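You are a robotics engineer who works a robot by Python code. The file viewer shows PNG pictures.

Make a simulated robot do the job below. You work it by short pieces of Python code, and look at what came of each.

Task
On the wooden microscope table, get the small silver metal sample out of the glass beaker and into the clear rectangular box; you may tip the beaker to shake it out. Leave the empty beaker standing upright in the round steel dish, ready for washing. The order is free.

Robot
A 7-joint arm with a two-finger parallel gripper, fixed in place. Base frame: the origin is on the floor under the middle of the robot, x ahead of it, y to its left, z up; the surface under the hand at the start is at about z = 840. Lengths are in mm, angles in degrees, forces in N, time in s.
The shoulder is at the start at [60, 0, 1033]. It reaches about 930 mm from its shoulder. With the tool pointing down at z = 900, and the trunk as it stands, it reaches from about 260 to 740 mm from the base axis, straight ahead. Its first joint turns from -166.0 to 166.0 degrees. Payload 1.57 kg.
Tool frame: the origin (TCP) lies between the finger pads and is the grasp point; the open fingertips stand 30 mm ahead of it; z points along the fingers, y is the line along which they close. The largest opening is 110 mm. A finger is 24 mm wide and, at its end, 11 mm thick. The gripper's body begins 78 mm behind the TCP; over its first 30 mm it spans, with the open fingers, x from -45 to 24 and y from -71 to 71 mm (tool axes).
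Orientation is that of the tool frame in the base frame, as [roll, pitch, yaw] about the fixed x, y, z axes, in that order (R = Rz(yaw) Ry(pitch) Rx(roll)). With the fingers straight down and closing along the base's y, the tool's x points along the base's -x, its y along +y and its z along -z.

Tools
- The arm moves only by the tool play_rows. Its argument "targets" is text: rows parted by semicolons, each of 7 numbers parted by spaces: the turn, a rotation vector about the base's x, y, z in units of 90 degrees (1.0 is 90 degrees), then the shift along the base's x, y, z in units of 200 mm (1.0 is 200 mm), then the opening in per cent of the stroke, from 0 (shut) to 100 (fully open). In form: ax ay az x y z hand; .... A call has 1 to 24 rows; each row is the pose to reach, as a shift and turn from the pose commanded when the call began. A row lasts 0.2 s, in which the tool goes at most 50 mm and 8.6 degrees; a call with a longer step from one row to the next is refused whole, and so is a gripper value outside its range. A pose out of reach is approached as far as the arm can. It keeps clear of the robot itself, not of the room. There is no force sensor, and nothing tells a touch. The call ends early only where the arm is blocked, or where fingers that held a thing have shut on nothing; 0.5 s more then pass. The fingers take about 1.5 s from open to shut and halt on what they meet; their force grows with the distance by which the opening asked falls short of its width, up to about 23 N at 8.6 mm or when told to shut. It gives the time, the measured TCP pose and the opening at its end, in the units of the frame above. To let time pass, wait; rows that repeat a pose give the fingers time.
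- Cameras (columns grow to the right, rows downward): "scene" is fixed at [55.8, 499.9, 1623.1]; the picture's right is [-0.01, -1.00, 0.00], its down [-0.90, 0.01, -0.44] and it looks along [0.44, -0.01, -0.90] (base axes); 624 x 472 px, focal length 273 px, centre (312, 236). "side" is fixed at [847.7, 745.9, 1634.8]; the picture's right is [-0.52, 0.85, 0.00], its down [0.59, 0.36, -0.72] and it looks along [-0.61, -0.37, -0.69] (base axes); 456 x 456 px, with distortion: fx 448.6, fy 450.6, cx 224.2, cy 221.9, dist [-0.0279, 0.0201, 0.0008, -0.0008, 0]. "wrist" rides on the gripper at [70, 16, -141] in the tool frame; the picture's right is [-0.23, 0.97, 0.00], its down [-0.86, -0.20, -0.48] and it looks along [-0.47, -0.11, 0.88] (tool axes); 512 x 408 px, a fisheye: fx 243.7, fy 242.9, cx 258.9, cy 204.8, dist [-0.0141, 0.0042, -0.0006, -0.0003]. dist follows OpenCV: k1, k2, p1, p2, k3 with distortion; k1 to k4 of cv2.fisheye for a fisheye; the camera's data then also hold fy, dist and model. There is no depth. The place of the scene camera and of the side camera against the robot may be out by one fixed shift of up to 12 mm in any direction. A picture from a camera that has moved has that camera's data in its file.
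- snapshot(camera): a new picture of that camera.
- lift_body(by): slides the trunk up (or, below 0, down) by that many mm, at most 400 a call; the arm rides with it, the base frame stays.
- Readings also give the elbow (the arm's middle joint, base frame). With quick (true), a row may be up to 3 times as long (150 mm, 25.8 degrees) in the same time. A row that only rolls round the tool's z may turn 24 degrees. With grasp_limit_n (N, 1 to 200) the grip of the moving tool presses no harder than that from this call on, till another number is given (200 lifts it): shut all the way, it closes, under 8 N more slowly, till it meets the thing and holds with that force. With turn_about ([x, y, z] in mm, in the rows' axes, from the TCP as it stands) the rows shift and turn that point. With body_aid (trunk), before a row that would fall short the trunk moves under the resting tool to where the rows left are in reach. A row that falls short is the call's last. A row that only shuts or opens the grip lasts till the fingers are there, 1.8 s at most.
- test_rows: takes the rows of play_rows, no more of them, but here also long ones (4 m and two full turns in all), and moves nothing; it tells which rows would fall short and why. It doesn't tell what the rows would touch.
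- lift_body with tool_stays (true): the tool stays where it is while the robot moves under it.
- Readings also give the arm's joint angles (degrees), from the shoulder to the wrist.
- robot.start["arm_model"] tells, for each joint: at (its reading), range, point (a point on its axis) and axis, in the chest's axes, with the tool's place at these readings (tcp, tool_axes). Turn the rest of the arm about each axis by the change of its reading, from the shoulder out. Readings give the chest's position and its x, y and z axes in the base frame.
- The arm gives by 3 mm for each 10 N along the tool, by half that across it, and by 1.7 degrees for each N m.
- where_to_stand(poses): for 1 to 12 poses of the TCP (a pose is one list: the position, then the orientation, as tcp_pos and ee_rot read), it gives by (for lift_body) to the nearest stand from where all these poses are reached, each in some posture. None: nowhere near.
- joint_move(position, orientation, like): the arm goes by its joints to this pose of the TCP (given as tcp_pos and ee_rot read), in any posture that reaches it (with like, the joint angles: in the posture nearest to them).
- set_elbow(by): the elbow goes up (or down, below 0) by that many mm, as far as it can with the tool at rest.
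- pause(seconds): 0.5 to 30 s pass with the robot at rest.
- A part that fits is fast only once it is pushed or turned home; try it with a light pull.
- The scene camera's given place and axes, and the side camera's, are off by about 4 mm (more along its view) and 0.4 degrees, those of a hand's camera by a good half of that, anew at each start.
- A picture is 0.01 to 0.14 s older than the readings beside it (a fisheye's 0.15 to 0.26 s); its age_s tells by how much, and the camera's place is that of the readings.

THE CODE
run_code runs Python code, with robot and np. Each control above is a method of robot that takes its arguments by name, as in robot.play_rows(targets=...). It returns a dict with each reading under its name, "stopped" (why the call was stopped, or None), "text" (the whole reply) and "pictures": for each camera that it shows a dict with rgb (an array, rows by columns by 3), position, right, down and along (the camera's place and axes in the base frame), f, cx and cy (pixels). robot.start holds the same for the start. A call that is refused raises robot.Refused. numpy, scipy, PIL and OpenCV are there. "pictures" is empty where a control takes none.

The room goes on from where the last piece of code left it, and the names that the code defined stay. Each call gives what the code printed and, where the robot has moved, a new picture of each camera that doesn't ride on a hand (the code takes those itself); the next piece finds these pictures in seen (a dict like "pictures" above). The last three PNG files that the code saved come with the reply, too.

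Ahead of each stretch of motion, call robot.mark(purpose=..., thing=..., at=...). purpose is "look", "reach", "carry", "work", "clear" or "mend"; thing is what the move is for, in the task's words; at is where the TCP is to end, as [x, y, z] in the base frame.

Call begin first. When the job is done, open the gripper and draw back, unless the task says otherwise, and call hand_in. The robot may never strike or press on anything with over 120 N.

Request:
begin()

```text
The code runs in /workdir/runs/start0.
time_s: 0.0
tcp_pos: [394.0, 277.8, 1209.1]
ee_rot: [179.9, 0.0, 180.0]
grip_width: 110.1
joint angles: [-39.7, 7.3, 1.4, 69.0, -0.1, 102.2, 39.7]
elbow: [119.8, 54.8, 1336.6]
trunk travel left (down, up): [-440.0, 150.0]
chest position: [0.2, -0.5, 1031.7]
chest axes: [[1.0, 0.0002, 0.0], [-0.0002, 1.0, -0.0001], [0.0, 0.0001, 1.0]]
at 0 s; pictures: scene, side
```

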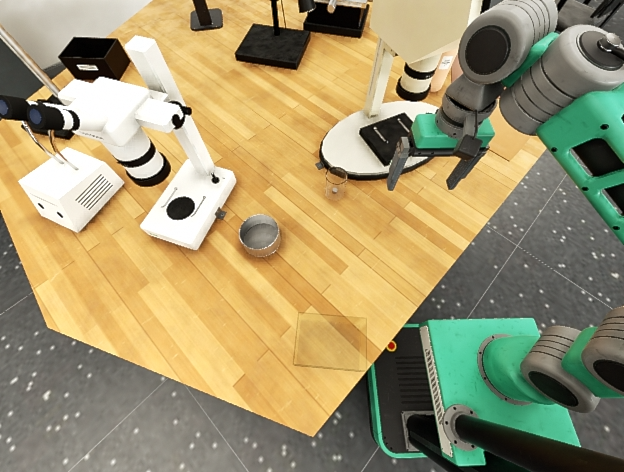

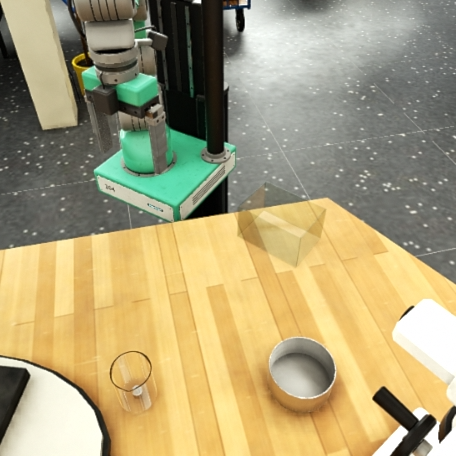

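```python
import numpy as np, cv2
from PIL import Image
print(robot.start.keys())
print(robot.start['text'])
print(robot.start['arm_model'])
P={}
for c in ['scene','side','wrist']:
    r=robot.snapshot(camera=c)
    P[c]=r['pictures'][c]
    print(c,{k:v for k,v in P[c].items() if k!='rgb'})
def crop(p,x0,y0,x1,y1,s,name):
    im=Image.fromarray(p['rgb'][y0:y1,x0:x1].astype(np.uint8)).resize(((x1-x0)*s,(y1-y0)*s),Image.BICUBIC)
    im.save(name)
crop(P['scene'],220,140,400,390,4,'a.png')
crop(P['side'],90,170,350,430,4,'b.png')
crop(P['wrist'],0,0,512,408,2,'c.png')
```

```text
dict_keys(['stopped', 'text', 'time_s', 'tcp_pos', 'ee_rot', 'grip_width', 'joint angles', 'elbow', 'trunk travel left (down, up)', 'chest position', 'chest axes', 'pictures', 'arm_model'])
time_s: 0.0
tcp_pos: [394.0, 277.8, 1209.1]
ee_rot: [179.9, 0.0, 180.0]
grip_width: 110.1
joint angles: [-39.7, 7.3, 1.4, 69.0, -0.1, 102.2, 39.7]
elbow: [119.8, 54.8, 1336.6]
trunk travel left (down, up): [-440.0, 150.0]
chest position: [0.2, -0.5, 1031.7]
chest axes: [[1.0, 0.0002, 0.0], [-0.0002, 1.0, -0.0001], [0.0, 0.0001, 1.0]]
{'at': [-39.66, 7.32, 1.44, 68.99, -0.08, 102.25, 39.72], 'range': [[-164.0, 164.0], [-84.0, 118.0], [-26.0, 95.0], [2.0, 147.0], [-84.0, 84.0], [-115.0, 115.0], [-172.0, 172.0]], 'point': [[60.0, -0.1, -164.0], [60.0, -0.1, 0.1], [75.3, 12.6, 155.2], [121.9, 51.2, 304.1], [336.2, 228.8, 402.6], [394.3, 277.1, 419.0], [394.3, 277.1, 349.0]], 'axis': [[0.0, 0.0001, -1.0], [-0.6382, 0.7699, 0.0001], [-0.6382, 0.7699, 0.0001], [-0.6382, 0.7699, 0.0001], [0.1633, 0.1355, -0.9772], [-0.6392, 0.769, -0.0002], [0.0002, -0.0001, -1.0]], 'slides': [False, False, False, False, False, False, False], 'tcp': [394.3, 277.1, 176.0], 'tool_axes': [[-1.0, -0.0002, -0.0002], [-0.0002, 1.0, -0.0001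], [0.0002, -0.0001, -1.0]]}
scene {'position': array([  55.8,  499.9, 1623.1]), 'right': array([-0.0142, -0.9999,  0.    ]), 'down': array([-0.8981,  0.0127, -0.4396]), 'along': array([ 0.4396, -0.0062, -0.8982]), 'f': 273.0, 'cx': 312.0, 'cy': 236.0, 'age_s': 0.044}
side {'position': array([ 847.7,  745.9, 1634.8]), 'right': array([-0.5195,  0.8545,  0.    ]), 'down': array([ 0.5935,  0.3608, -0.7195]), 'along': array([-0.6148, -0.3737, -0.6945]), 'f': 448.6, 'cx': 224.2, 'cy': 221.9, 'fy': 450.6, 'dist': array([-0.0279,  0.0201,  0.0008, -0.0008,  0.    ]), 'model': 'radial', 'age_s': 0.032}
wrist {'position': array([ 323. ,  294.3, 1349. ]), 'right': array([ 2.260e-01,  9.741e-01, -3.000e-04]), 'down': array([ 0.8552, -0.1983,  0.4788]), 'along': array([ 0.4664, -0.1084, -0.8779]), 'f': 243.7, 'cx': 258.9, 'cy': 204.8, 'fy': 242.9, 'dist': array([-0.0141,  0.0042, -0.0006, -0.0003]), 'model': 'fisheye', 'age_s': 0.165}
at 0 s; pictures: a.png, b.png, c.png
```

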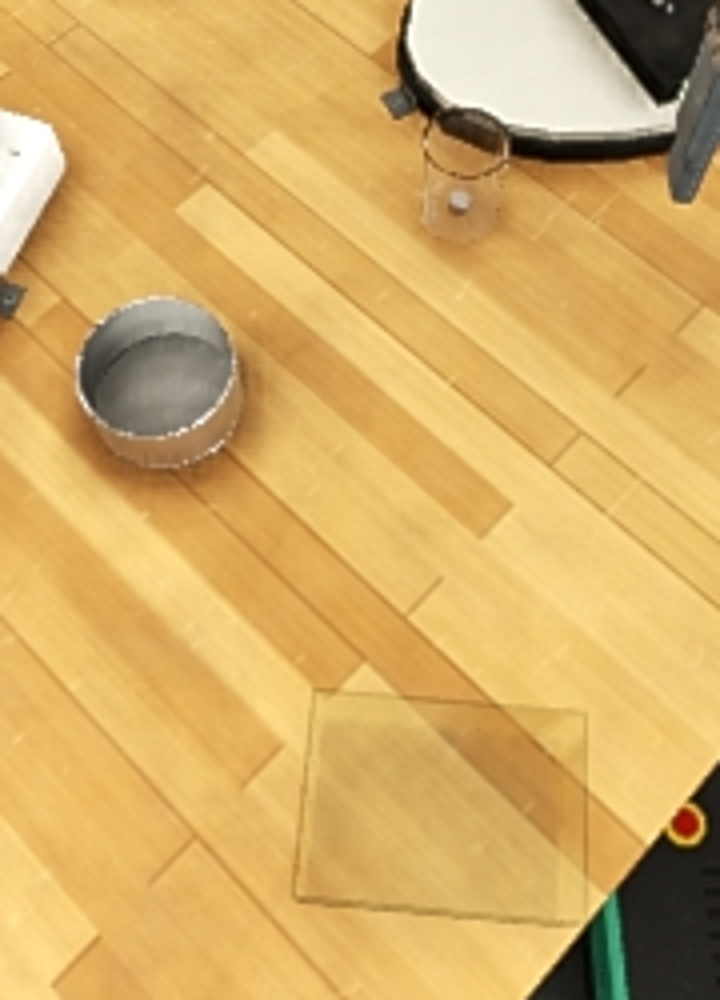

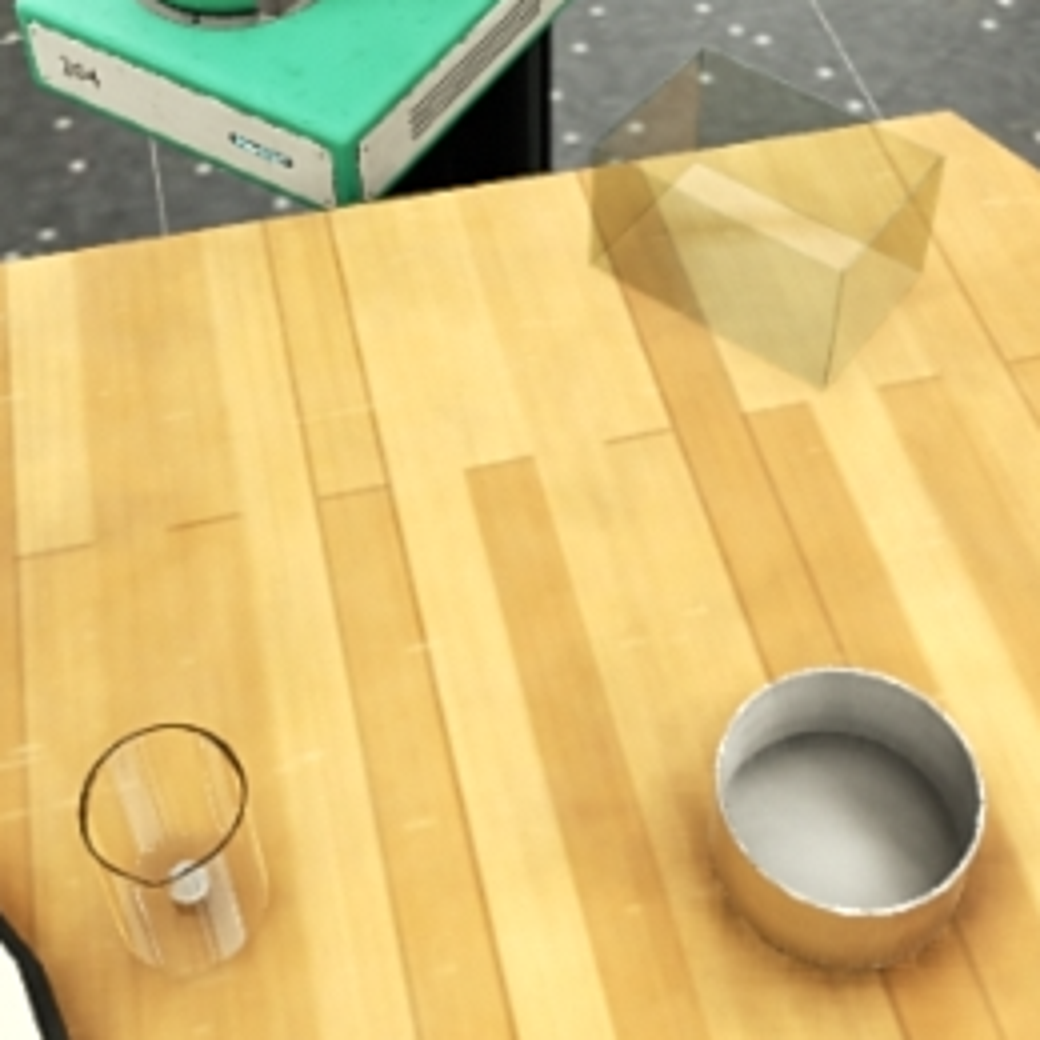

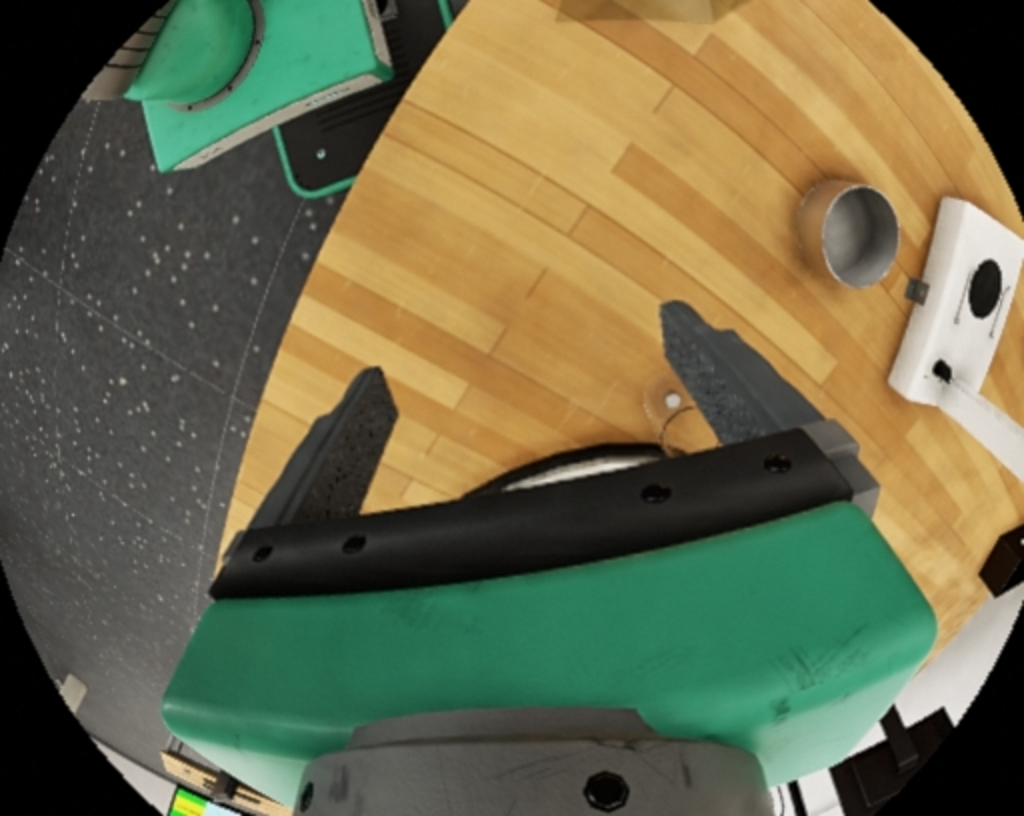

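```python
from scipy.optimize import least_squares
from scipy.spatial.transform import Rotation as Rot
def Rm(p): return np.array([p['right'],p['down'],p['along']])
def Km(p): return np.array([[p['f'],0,p['cx']],[0,p.get('fy',p['f']),p['cy']],[0,0,1.]])
def proj(p,X):
    X=np.atleast_2d(np.array(X,float)); c=(X-p['position'])@Rm(p).T
    if p.get('model')=='fisheye':
        r=np.hypot(c[:,0],c[:,1]); th=np.arctan2(r,c[:,2]); k=p['dist']
        td=th*(1+k[0]*th**2+k[1]*th**4+k[2]*th**6+k[3]*th**8)
        return np.c_[p['f']*td*c[:,0]/r+p['cx'],p['fy']*td*c[:,1]/r+p['cy']]
    d=np.array(p.get('dist',np.zeros(5)),float)
    return cv2.projectPoints(c,np.zeros(3),np.zeros(3),Km(p),d)[0].reshape(-1,2)
def ray(p,uv):
    uv=np.array(uv,float).reshape(1,1,2)
    if p.get('model')=='fisheye': n=cv2.fisheye.undistortPoints(uv,Km(p),np.array(p['dist'],float)).ravel()
    else: n=cv2.undistortPoints(uv,Km(p),np.array(p.get('dist',np.zeros(5)),float)).ravel()
    d=Rm(p).T@np.array([n[0],n[1],1]); return d/np.linalg.norm(d)
def onz(p,uv,z):
    d=ray(p,uv); return p['position']+d*(z-p['position'][2])/d[2]
def tri(obs):
    A=np.zeros((3,3));b=np.zeros(3)
    for p,uv in obs:
        d=ray(p,uv);M=np.eye(3)-np.outer(d,d);A+=M;b+=M@p['position']
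    X=np.linalg.solve(A,b)
    return X.round(1),[ (proj(p,X)[0]-uv).round(1) for p,uv in obs]
A=lambda x,y:(P['scene'],np.array([220+(x+.5)/4-.5,140+(y+.5)/4-.5]))
B=lambda x,y:(P['side'],np.array([90+(x+.5)/4-.5,170+(y+.5)/4-.5]))
C=lambda x,y:(P['wrist'],np.array([(x+.5)/2-.5,(y+.5)/2-.5]))
print('sample',tri([A(459,201),B(188,882)]),tri([A(459,201),B(188,882),C(673,400)]))
print('box top corners')
for a,b in [((315,689),(842,271)),((587,711),(591,153)),((586,926),(702,47)),((295,900),(944,158))]:
    print(tri([A(*a),B(*b)]))
print('table')
for a,b,c in [((513,506),(467,469),(612,170)),((483,539),(534,456),(631,143)),((581,433),(319,498),(570,234)),((553,464),(386,485),(587,205)),((442,578),(607,442),(656,112)),((410,613),(668,430),(673,88))]:
    print(tri([A(*a),B(*b)]),tri([A(*a),B(*b),C(*c)]),onz(*C(*c),840),onz(*A(*a),840),onz(*B(*b),840))
print('beaker rim',tri([A(466,142),B(163,804)]))
print('dish rim',tri([A(158,367),B(851,790)]),tri([A(158,367),B(851,790),C(861,236)]))
crop(P['scene'],310,155,362,210,16,'a.png')
crop(P['side'],95,340,175,425,12,'b.png')
crop(P['wrist'],305,170,385,240,12,'c.png')
```

```text
sample (array([610.5, 415. , 848.7]), [array([-0., -0.]), array([0., 0.])]) (array([611.9, 415.4, 851.3]), [array([-0.1, -0.8]), array([-0.5,  0.1]), array([-0.1, -1.3])])
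box top corners
(array([183.9, 533.5, 934.7]), [array([-0.7,  0.2]), array([-0.8, -0.2])])
(array([168.7, 366.6, 931. ]), [array([-0.9,  0.3]), array([-0.9, -0.3])])
(array([ 50.6, 378.8, 933.3]), [array([-0.6,  0.2]), array([-0.5, -0.2])])
(array([ 66. , 544.8, 930.9]), [array([-1. ,  0.3]), array([-1. , -0.1])])
table
(array([337.6, 387.7, 833.8]), [array([-0.4,  0.2]), array([-0.6, -0.2])]) (array([339.9, 388.1, 834.9]), [array([-0.6, -0.7]), array([-0.9,  0.3]), array([-0.4, -1.6])]) [343.18256712 387.29618423 840.        ] [335.90878905 387.24146142 840.        ] [341.34750199 391.83316457 840.        ]
(array([311. , 413.7, 834.5]), [array([-0.9,  0.3]), array([-1.2, -0.4])]) (array([313.6, 413.9, 835.2]), [array([-1. , -0.6]), array([-1.7,  0.2]), array([-0.3, -1.9])]) [317.75838069 412.69578314 840.        ] [310.21145323 411.5215789  840.        ] [314.2968915  418.88906639 840.        ]
(array([397.2, 329.6, 834.8]), [array([-0.3,  0.1]), array([-0.4, -0.2])]) (array([399.4, 330.5, 836.6]), [array([-0.6, -0.7]), array([-0.7,  0.2]), array([-0.6, -1.5])]) [402.32738551 330.79045046 840.        ] [395.38057894 329.75328707 840.        ] [400.07808942 333.41059461 840.        ]
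(array([370.9, 355. , 834.8]), [array([-0.6,  0.2]), array([-0.9, -0.3])]) (array([372.7, 355.1, 835.6]), [array([-0.7, -0.4]), array([-1.3,  0. ]), array([-0.1, -1.4])]) [375.28845605 354.34153346 840.        ] [369.65658897 353.93388923 840.        ] [373.7609766  359.70280214 840.        ]
(array([281.5, 445. , 835.2]), [array([-0.7,  0.2]), array([-0.8, -0.3])]) (array([284. , 445.9, 836.7]), [array([-1. , -0.8]), array([-1. ,  0.2]), array([-0.8, -1.6])]) [287.93655169 445.89553146 840.        ] [280.8019309  443.43928272 840.        ] [284.52766765 448.84121176 840.        ]
(array([255.7, 469.9, 834.7]), [array([-0.8,  0.3]), array([-1. , -0.3])]) (array([258.6, 470.6, 835.9]), [array([-1.1, -0.8]), array([-1.3,  0.4]), array([-0.7, -1.9])]) [263.48039381 469.8925267  840.        ] [255.15380008 467.74760215 840.        ] [259.13590454 474.10755004 840.        ]
beaker rim (array([612.4, 415.5, 925.3]), [array([-0.2,  0.1]), array([-0.3, -0.1])])
dish rim (array([433.6, 656.9, 886.4]), [array([-0.7,  0.2]), array([-1.2, -0.2])]) (array([435.5, 657.1, 888.3]), [array([-0.9, -0.7]), array([-1.4,  0.1]), array([-0.3, -1.3])])
at 0 s; pictures: a.png, b.png, c.png
```

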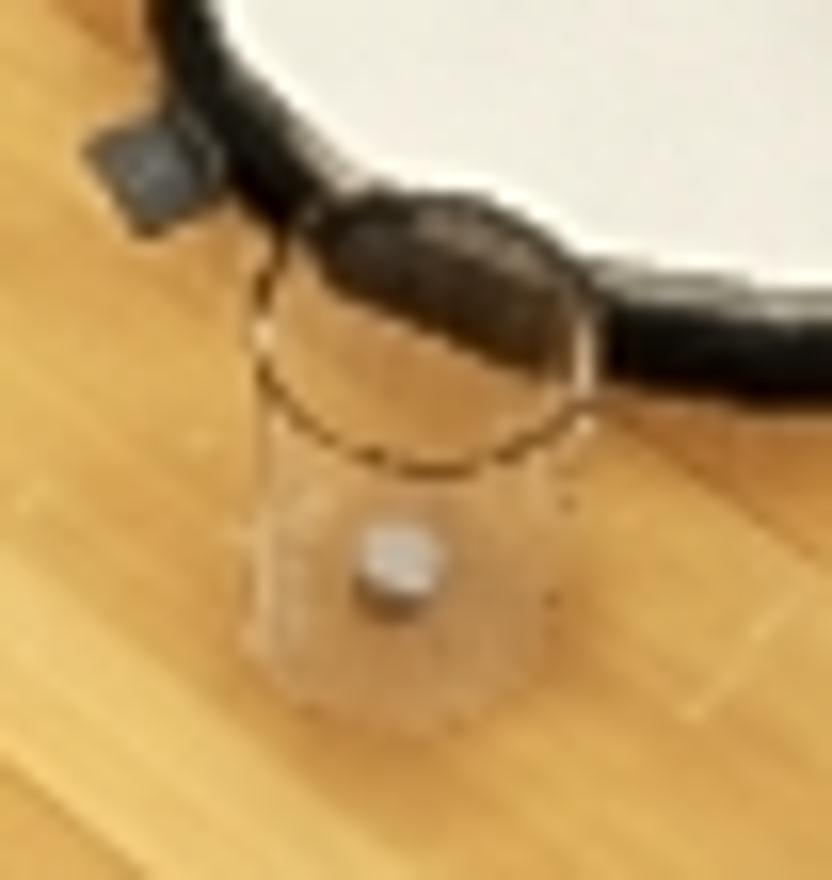

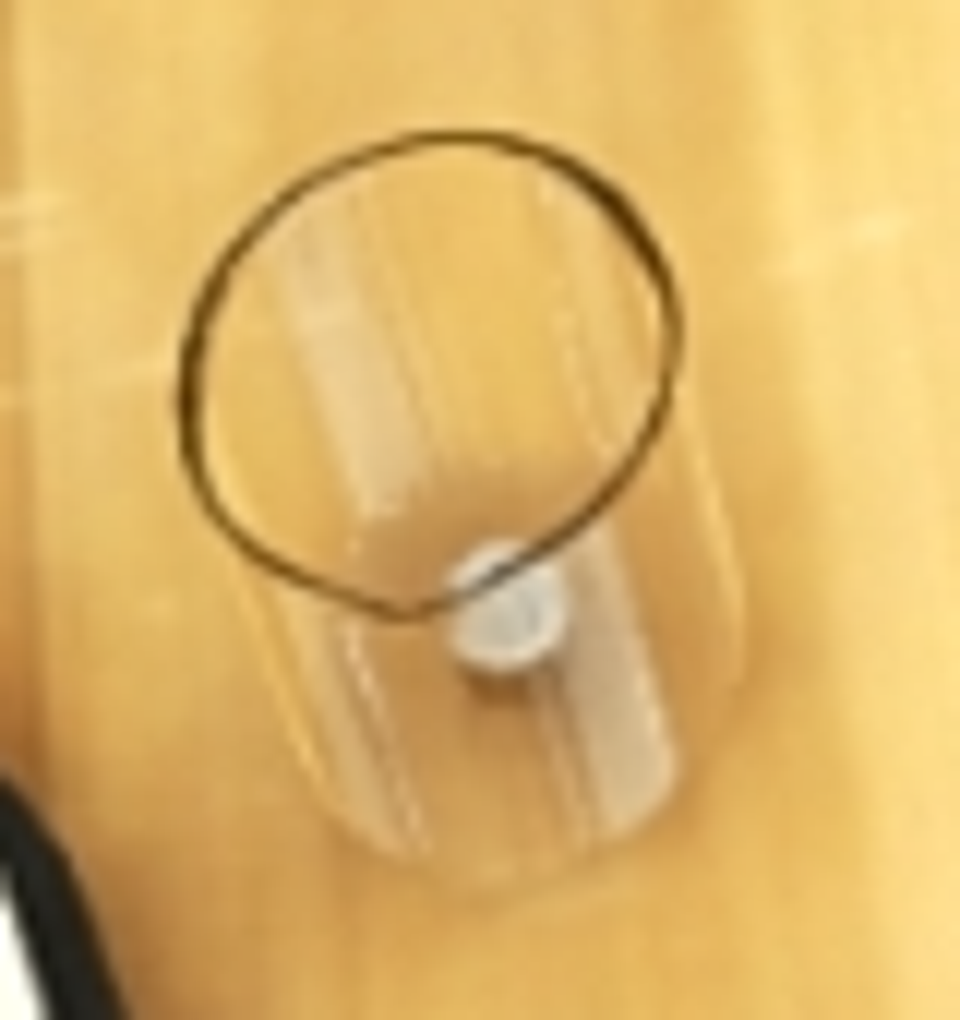

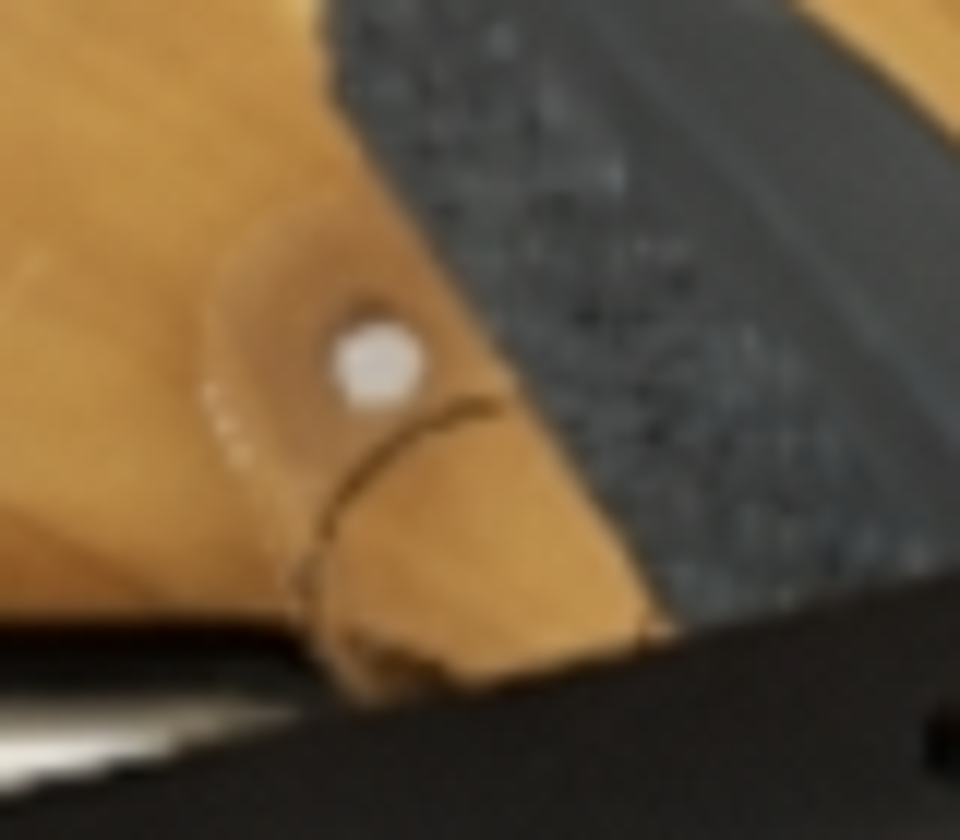

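```python
def mk(p,x0,y0,s): return lambda x,y:(p,np.array([x0+(x+.5)/s-.5,y0+(y+.5)/s-.5]))
a2=mk(P['scene'],310,155,16); b2=mk(P['side'],95,340,12); c2=mk(P['wrist'],305,170,12)
def circ(pts):
    pts=np.array(pts)[:,:2]
    r=least_squares(lambda v:np.hypot(*(pts-v[:2]).T)-v[2],[*pts.mean(0),30]); return r.x.round(1),r.fun.round(1)
rb=[(455,135),(560,160),(630,220),(675,320),(660,420),(600,505),(520,565),(410,613),(300,578),(225,515),(188,400),(215,290),(300,190)]
ra=[(430,470),(330,440),(265,360),(275,260),(420,198),(520,225),(590,300),(580,410)]
rc=[(480,405),(410,435),(350,490),(315,560),(315,630)]
pb=[onz(*b2(*q),925) for q in rb]; cb=circ(pb);print(cb)
print([ round(np.degrees(np.arctan2(q[1]-cb[0][1],q[0]-cb[0][0]))) for q in pb])
print(circ([onz(*a2(*q),925) for q in ra]))
print([onz(*c2(*q),930).round() for q in rc])
print('bottom',circ([onz(*b2(*q),836) for q in [(330,800),(400,865),(500,880),(620,845),(720,730),(742,620)]]))
print('bottom',circ([onz(*a2(*q),836) for q in [(255,630),(300,705),(400,738),(500,710),(555,630)]]))
print('bottom w',circ([onz(*c2(*q),840) for q in [(320,195),(250,225),(210,300),(212,390)]]))
print('dish',circ([onz(*B(*q),886) for q in [(718,775),(750,700),(835,667),(930,700),(983,800),(950,880),(865,914),(770,875)]]))
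print('dish',circ([onz(*A(*q),886) for q in [(77,372),(100,320),(160,297),(220,320),(239,365),(210,418),(150,437),(95,415)]]))
print('dish w',circ([onz(*C(*q),891) for q in [(823,235),(833,200),(858,184),(888,200),(900,240),(888,272),(860,287),(833,270)]]))
print('sample w',onz(*c2(378,365),854), 'dia',np.linalg.norm(onz(*b2(447,610),849)-onz(*b2(568,605),849)))
print('big base edge',[onz(P['scene'],q,850).round() for q in [(320,150),(322,165),(335,175),(360,179),(385,178),(410,170),(433,157)]])
print('small mic base',[onz(P['scene'],q,850).round() for q in [(236,181),(197,249),(141,229)]])
print('table edge',[onz(P['scene'],q,835).round() for q in [(314,436),(49,327),(400,330),(545,152)]])
crop(P['scene'],290,0,520,220,5,'a.png')
crop(P['scene'],0,0,300,280,4,'b.png')
crop(P['side'],0,0,456,456,2,'c.png')
```

```text
(array([610.8, 415. ,  34.8]), array([ 1.1,  0. , -0.9, -0.2, -0. , -0.6, -0.3,  2.3, -0.2, -0.7, -0.8,
       -0.3,  0.6]))
[-146, -173, 162, 132, 107, 83, 61, 35, 9, -16, -49, -77, -108]
(array([612.4, 414.4,  34. ]), array([-0.1, -0.5, -0.5,  1.2, -0.1, -0.6, -0.3,  1. ]))
[array([582., 414., 930.]), array([585., 401., 930.]), array([593., 389., 930.]), array([606., 382., 930.]), array([620., 381., 930.])]
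bottom (array([612.2, 417.1,  33.8]), array([-0.2,  0.4, -0.2,  0.1, -0.2,  0.2]))
bottom (array([607.6, 413.1,  33. ]), array([-0.4,  0.6, -0.1, -0.4,  0.3]))
bottom w (array([611.1, 410.8,  29.6]), array([-0.4,  1. , -0.9,  0.3]))
dish (array([429.7, 657.3,  59.7]), array([ 0.1, -0.1,  0.1,  0.2, -0.3, -0.4,  1. , -0.6]))
dish (array([436.3, 655.2,  60.6]), array([ 0.3,  1.3, -0.8, -1.1,  1.1,  0.8, -1. , -0.6]))
dish w (array([438.6, 660.2,  59.8]), array([ 0.1,  1.2,  0.3, -2. ,  0.9,  0.7, -0.1, -1.2]))
sample w [614.50611742 414.32297041 854.        ] dia 18.307437828551294
big base edge [array([791., 460., 850.]), array([719., 454., 850.]), array([673., 410., 850.]), array([655., 323., 850.]), array([658., 235., 850.]), array([692., 140., 850.]), array([751.,  46., 850.])]
small mic base [array([652., 757., 850.]), array([395., 849., 850.]), array([ 467., 1040.,  850.])]
table edge [array([-85., 497., 835.]), array([ 172., 1225.,  835.]), array([150., 257., 835.]), array([ 783., -392.,  835.])]
at 0 s; pictures: a.png, b.png, c.png
```

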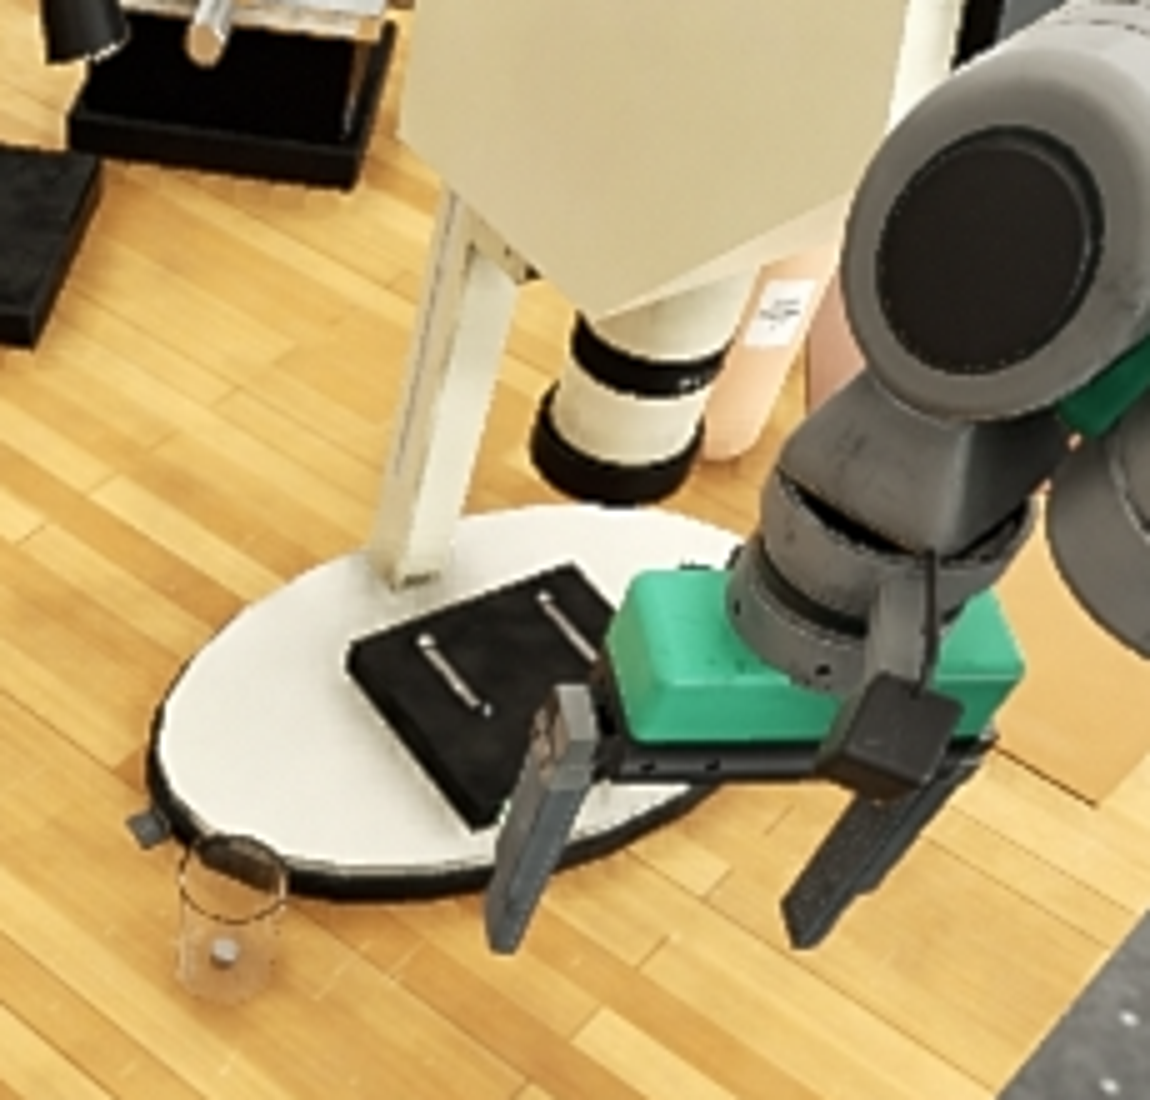

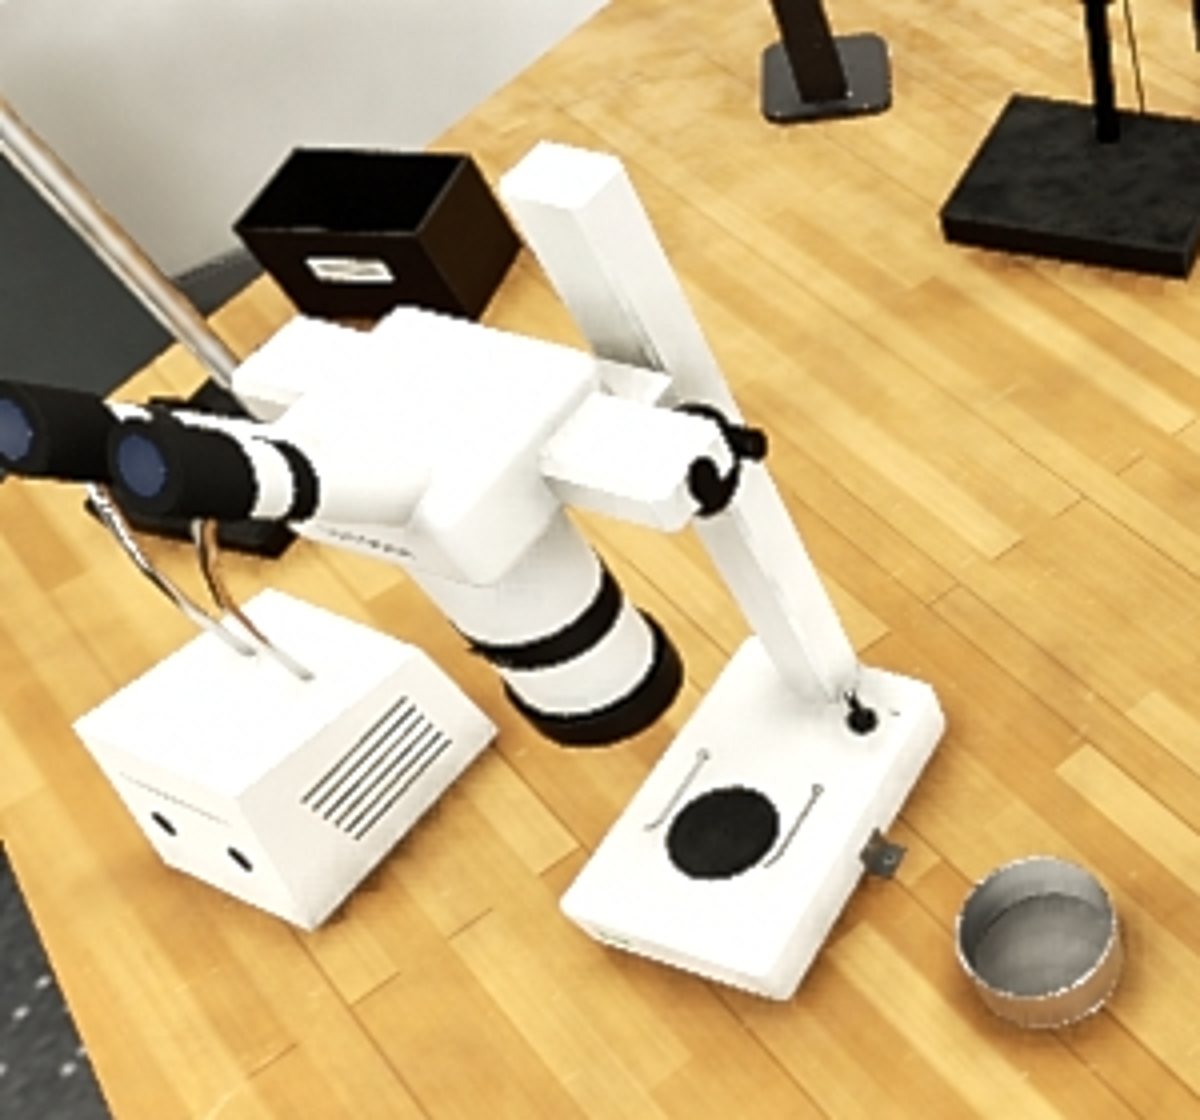

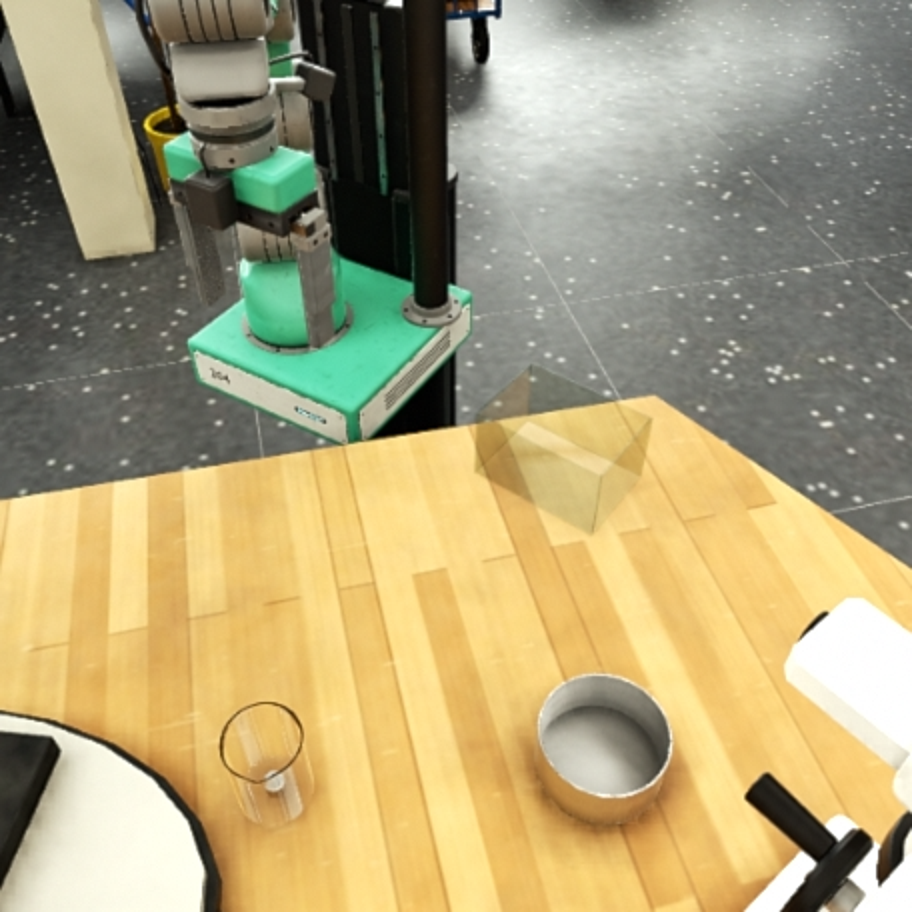

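```python
a3=mk(P['scene'],290,0,5); b3=mk(P['side'],0,0,2); a4=mk(P['scene'],0,0,4)
print('tips',tri([a3(503,950),b3(322,346)]),tri([a3(803,945),b3(210,303)]))
print('cam housing',tri([a3(890,730),b3(316,80)]))
print('mic handle',tri([a4(762,443),b3(760,785)]),'block',tri([a4(665,500),b3(790,660)]))
am=robot.start['arm_model']
q0=np.array(am['at']);pts=np.array(am['point']);axs=np.array(am['axis']);rng=np.array(am['range'])
chest=np.array(robot.start['chest position'])
def fk(q,ch=None):
    ch=chest if ch is None else ch
    R=np.eye(3);t=np.zeros(3);J=[]
    for i in range(7):
        J.append(R@pts[i]+t+ch)
        Ri=Rot.from_rotvec(axs[i]/np.linalg.norm(axs[i])*np.radians(q[i]-q0[i])).as_matrix()
        t=t+R@(pts[i]-Ri@pts[i]);R=R@Ri
    return R@np.array(am['tcp'])+t+ch, R@np.array(am['tool_axes']).T, np.array(J)
def ik(p,R,qs):
    def f(q):
        a,b,_=fk(q); return np.r_[a-p,Rot.from_matrix(b@R.T).as_rotvec()*300,(q-qs)*0.01]
    r=least_squares(f,np.clip(qs,rng[:,0]+.1,rng[:,1]-.1),bounds=(rng[:,0],rng[:,1])); return r.x,np.linalg.norm(r.fun[:6])
def Rtool(az,pitch,roll=0):
    a,p=np.radians([az,pitch])
    z=np.array([np.cos(a)*np.cos(p),np.sin(a)*np.cos(p),-np.sin(p)]);y=np.array([-np.sin(a),np.cos(a),0]);x=np.cross(y,z)
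    return np.c_[x,y,z]@Rot.from_euler('z',roll,degrees=True).as_matrix()
cmd={'p':np.array(robot.start['tcp_pos'],float),'R':Rtool(0,90)}
def rows(L):
    out=[]
    for p,R,h in L:
        rv=Rot.from_matrix(R@cmd['R'].T).as_rotvec(degrees=True)/90; d=(np.array(p)-cmd['p'])/200
        out.append(' '.join('%.5f'%v for v in [*rv,*d])+' %.1f'%h)
    return '; '.join(out)
TH=25
Rg=Rtool(37,TH)
u=Rg.T@[0,0,1]
L=[(np.array([615,415,913])-Rg[:,2]*110,Rg,100),(np.array([615,415,913])-Rg[:,2]*10,Rg,100),([560,415,1000],Rg,0),([350,430,1020],Rtool(56,TH),0)]
for s in (1,-1):
    L2=L+[([140,455,1020],Rtool(80,20,s*60),0),([135,455,1000],Rtool(80,15,s*120),0),([130,455,990],Rtool(80,12,s*155),0),([135,455,1020],Rtool(80,20,s*80),0),([430,650,1000],Rtool(60,TH),0),([430,650,918],Rtool(60,TH),0)]
    q=q0.copy()
    for p,R,h in L2:
        q,e=ik(np.array(p,float),R,q); print(np.round(p),q.round(),round(e,1),'u',(R@u).round(2),round(np.degrees(np.arccos((R@u)[2]))))
    print(robot.test_rows(targets=rows(L2))['text'])
crop(P['side'],70,40,190,190,7,'a.png')
crop(P['scene'],375,90,505,200,8,'b.png')
```

```text
tips (array([ 383.7,  336.2, 1163.4]), [array([-0.4,  0.2]), array([-0.4, -0.3])]) (array([ 385.4,  211.6, 1162.8]), [array([ 0., -0.]), array([0.1, 0. ])])
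cam housing (array([ 310.6,  297.9, 1358.5]), [array([-1.3,  0.9]), array([-0.8, -0.9])])
mic handle (array([ 587.9,  771.7, 1192.1]), [array([-1.2,  0. ]), array([-2.6, -0.3])]) block (array([ 515.9,  779.1, 1216.5]), [array([ 8.3, -0.1]), array([15.1,  0. ])])
[535. 355. 959.] [-37.  -8.  39. 105.  -0. -21.  -0.] 0.0 u [-0. -0.  1.] 0
[608. 410. 917.] [-37.  13.  36.  86.  -0. -20.  -0.] 0.0 u [-0. -0.  1.] 0
[ 560  415 1000] [-42.  -1.  33.  95.   5. -13.   3.] 0.0 u [-0. -0.  1.] 0
[ 350  430 1020] [-56. -26.  32. 122.   0. -13.   0.] 0.0 u [-0. -0.  1.] 0
[ 140  455 1020] [-80. -37.  32. 136.   0. -21.  60.] 0.0 u [ 0.73 -0.37  0.57] 55
[ 135  455 1000] [-82. -36.  38. 136.   3. -33. 122.] 0.0 u [ 0.68 -0.65 -0.33] 109
[130 455 990] [-85. -35.  43. 135.   6. -40. 160.] 0.0 u [ 0.28 -0.64 -0.72] 136
[ 135  455 1020] [-82. -39.  34. 135.   2. -20.  81.] 0.0 u [ 0.82 -0.49  0.29] 73
[ 430  650 1000] [-61.  22.  22.  77.   1.  -6.   0.] 0.0 u [-0. -0.  1.] 0
[430 650 918] [-61.  28.  26.  76.   1. -15.   0.] 0.0 u [-0. -0.  1.] 0
would fall short: row 1, 2, 3, 4, 5, 6, 7, 8, 9, 10 (row 1: joint 4, 5 at its end (1 is at the shoulder); short by 203.0 mm and 50.0 degrees; another posture of the arm reaches the last pose; with body_aid the robot looks for a place from which the rows are in reach)
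[535. 355. 959.] [-37.  -8.  39. 105.  -0. -21.  -0.] 0.0 u [-0. -0.  1.] 0
[608. 410. 917.] [-37.  13.  36.  86.  -0. -20.  -0.] 0.0 u [-0. -0.  1.] 0
[ 560  415 1000] [-42.  -1.  33.  95.   5. -13.   3.] 0.0 u [-0. -0.  1.] 0
[ 350  430 1020] [-56. -26.  32. 122.   0. -13.   0.] 0.0 u [-0. -0.  1.] 0
[ 140  455 1020] [-80. -37.  32. 136.   0. -21. -60.] 0.0 u [-0.82 -0.1   0.57] 55
[ 135  455 1000] [ -82.  -35.   37.  136.    3.  -33. -118.] 0.0 u [-0.86 -0.38 -0.33] 109
[130 455 990] [ -85.  -32.   39.  136.    6.  -41. -150.] 0.0 u [-0.48 -0.51 -0.72] 136
[ 135  455 1020] [-82. -37.  31. 136.   2. -21. -79.] 0.0 u [-0.94 -0.18  0.29] 73
[ 430  650 1000] [-61.  23.  20.  79.   1.  -7.   0.] 0.0 u [-0. -0.  1.] 0
[430 650 918] [-61.  29.  24.  78.   1. -16.   0.] 0.0 u [-0. -0.  1.] 0
would fall short: row 1, 2, 3, 4, 5, 6, 7, 8 (row 1: joint 4, 5 at its end (1 is at the shoulder); short by 203.0 mm and 50.0 degrees; another posture of the arm reaches the last pose; with body_aid the robot looks for a place from which the rows are in reach)
at 0 s; pictures: scene, side, a.png, b.png
```

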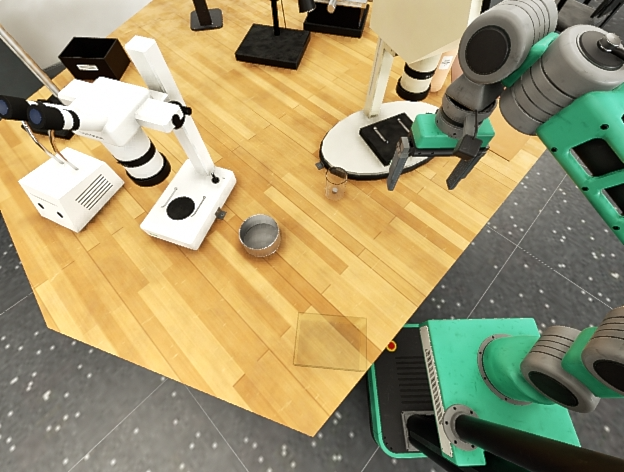

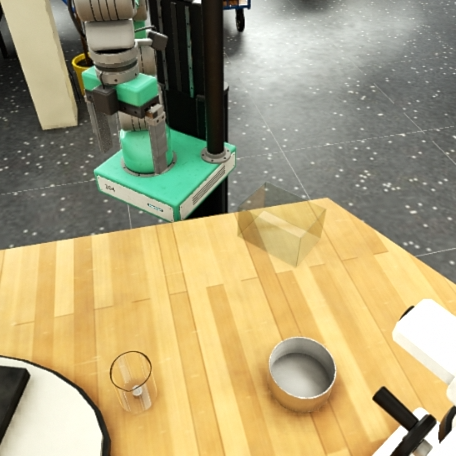

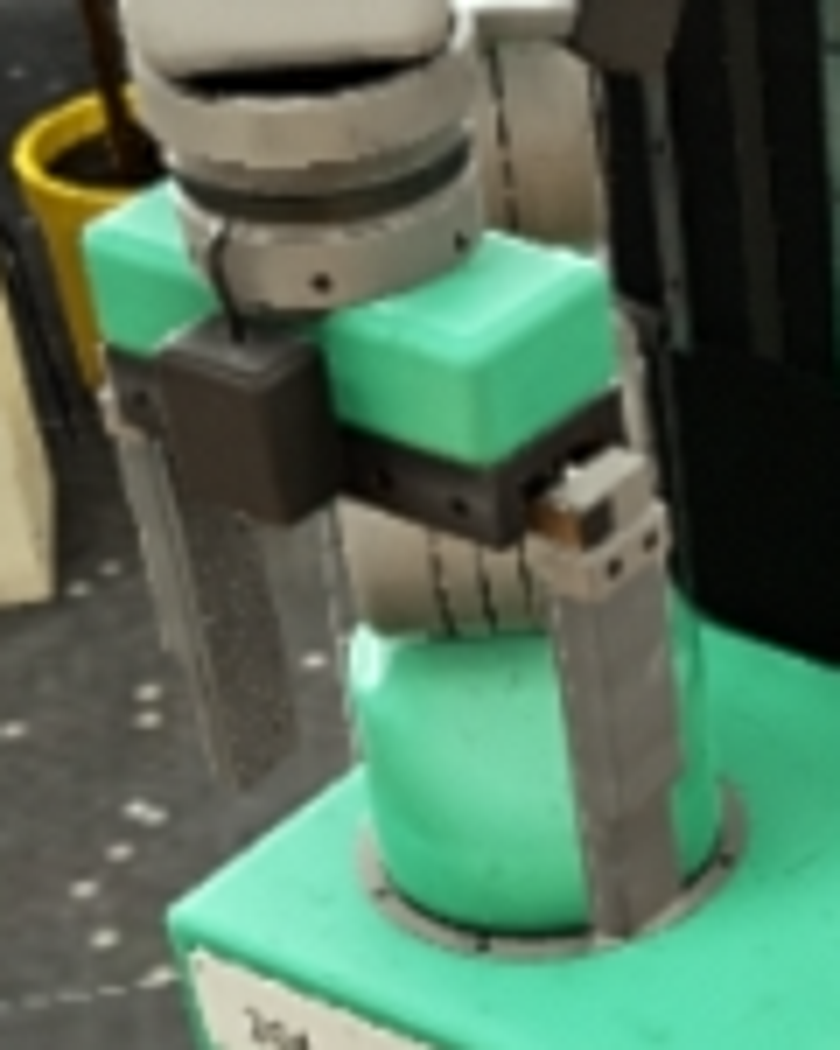

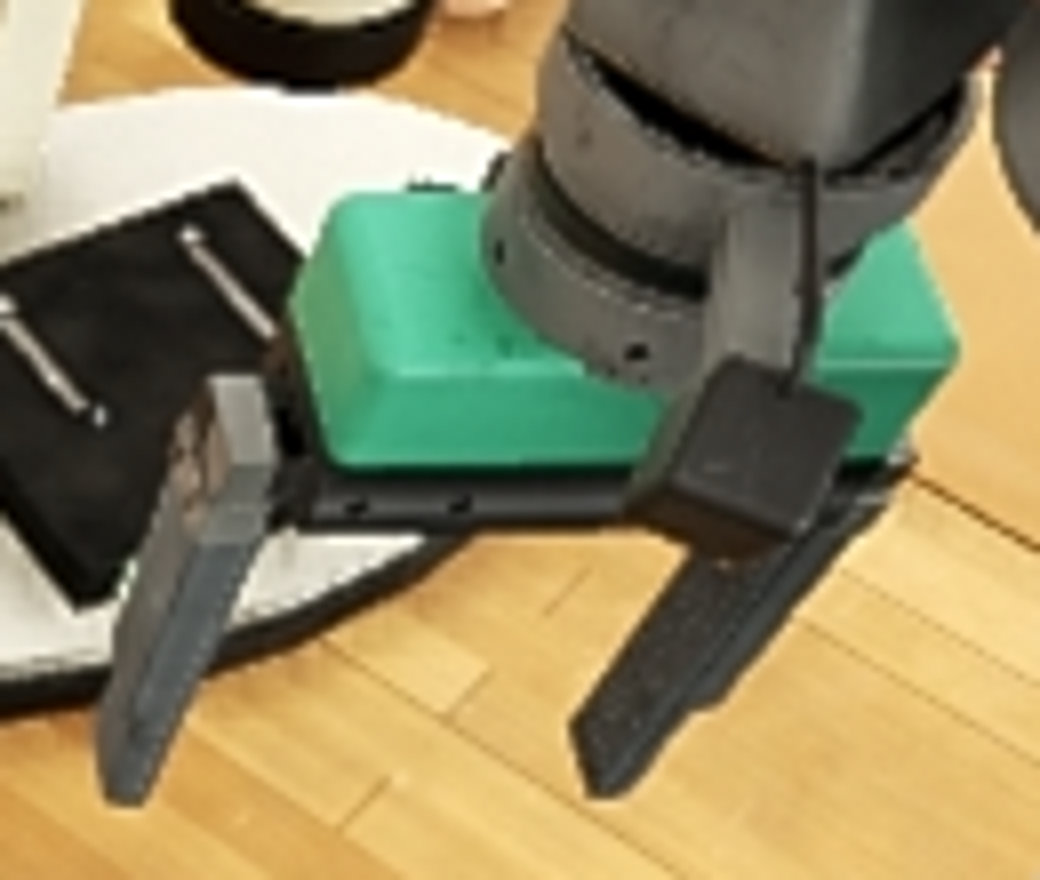

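```python
def overlay(p,x0,y0,x1,y1,s,name,polys):
    im=np.array(Image.fromarray(p['rgb'][y0:y1,x0:x1].astype(np.uint8)).resize(((x1-x0)*s,(y1-y0)*s),Image.BICUBIC))
    for X in polys:
        uv=(proj(p,X)-[x0,y0]+.5)*s-.5
        cv2.polylines(im,[np.round(uv*16).astype(np.int32)],True,(255,0,255),1,cv2.LINE_AA,4)
    Image.fromarray(im).save(name)
def fingers(p,R,w):
    o=[]
    for s in (1,-1):
        o.append([[12,s*w/2,30],[-12,s*w/2,30],[-12,s*(w/2+11),30],[12,s*(w/2+11),30]])
        o.append([[12,s*w/2,30],[-12,s*w/2,30],[-12,s*w/2,-78],[12,s*w/2,-78]])
    return [np.array(x)@R.T+p for x in o]
F=fingers(cmd['p'],cmd['R'],110)
overlay(P['side'],70,40,190,190,7,'a.png',F)
overlay(P['scene'],375,90,505,200,8,'b.png',F)
overlay(P['wrist'],100,120,460,320,3,'c.png',F)
def ease(t): return t*t*(3-2*t)
pre=np.array([615,415,913])-Rg[:,2]*105
qpre,e=ik(pre,Rg,q0.copy())
N=16
L=[]
for i in range(1,N+1):
    s=ease(i/N); p=cmd['p']+(pre-cmd['p'])*s
    az=np.degrees(np.arctan2(p[1],p[0]-60))
    L.append((p,Rtool(az,90+(TH-90)*s,39.75*(1-s)),100))
q=q0.copy();pp,Rp=cmd['p'],cmd['R']
for p,R,h in L:
    q,e=ik(p,R,q); print(p.round(),q.round(),round(e,1),round(np.linalg.norm(p-pp)),round(np.degrees(Rot.from_matrix(R@Rp.T).magnitude()),1));pp,Rp=p,R
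print(robot.test_rows(targets=rows(L))['text'])
```

```text
[ 396.  279. 1206.] [-40.   7.   2.  69.  -0. 101.  39.] 0.0 3 0.8
[ 400.  281. 1198.] [-40.   5.   2.  72.  -0.  98.  38.] 0.0 10 2.4
[ 407.  285. 1186.] [-39.   3.   4.  75.  -0.  92.  36.] 0.0 15 3.7
[ 417.  290. 1170.] [-39.  -0.   6.  80.   0.  85.  33.] 0.0 19 4.8
[ 428.  296. 1151.] [-39.  -3.   8.  85.   0.  76.  30.] 0.0 23 5.6
[ 440.  303. 1129.] [-39.  -6.  10.  90.   0.  66.  27.] 0.0 25 6.3
[ 453.  310. 1107.] [-38.  -9.  13.  95.   0.  55.  24.] 0.0 27 6.7
[ 466.  318. 1083.] [-38. -11.  15.  99.   0.  44.  20.] 0.0 28 7.0
[ 480.  325. 1060.] [-38. -13.  18. 103.   0.  32.  16.] 0.0 28 7.0
[ 493.  332. 1037.] [-38. -13.  22. 106.   0.  21.  13.] 0.0 27 6.8
[ 505.  339. 1016.] [-37. -12.  25. 108.   0.   9.   9.] 0.0 25 6.4
[516. 345. 997.] [-37. -11.  28. 109.   0.  -1.   6.] 0.0 23 5.7
[526. 350. 981.] [-37.  -9.  30. 109.   0. -10.   4.] 0.0 19 4.8
[533. 354. 968.] [-37.  -7.  32. 108.   0. -16.   2.] 0.0 15 3.7
[537. 357. 960.] [-37.  -5.  34. 107.   0. -20.   1.] 0.0 10 2.4
[539. 358. 957.] [-37.  -4.  34. 107.   0. -22.   0.] 0.0 3 0.9
every row is in reach
at 0 s; pictures: scene, side, a.png, b.png, c.png
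```

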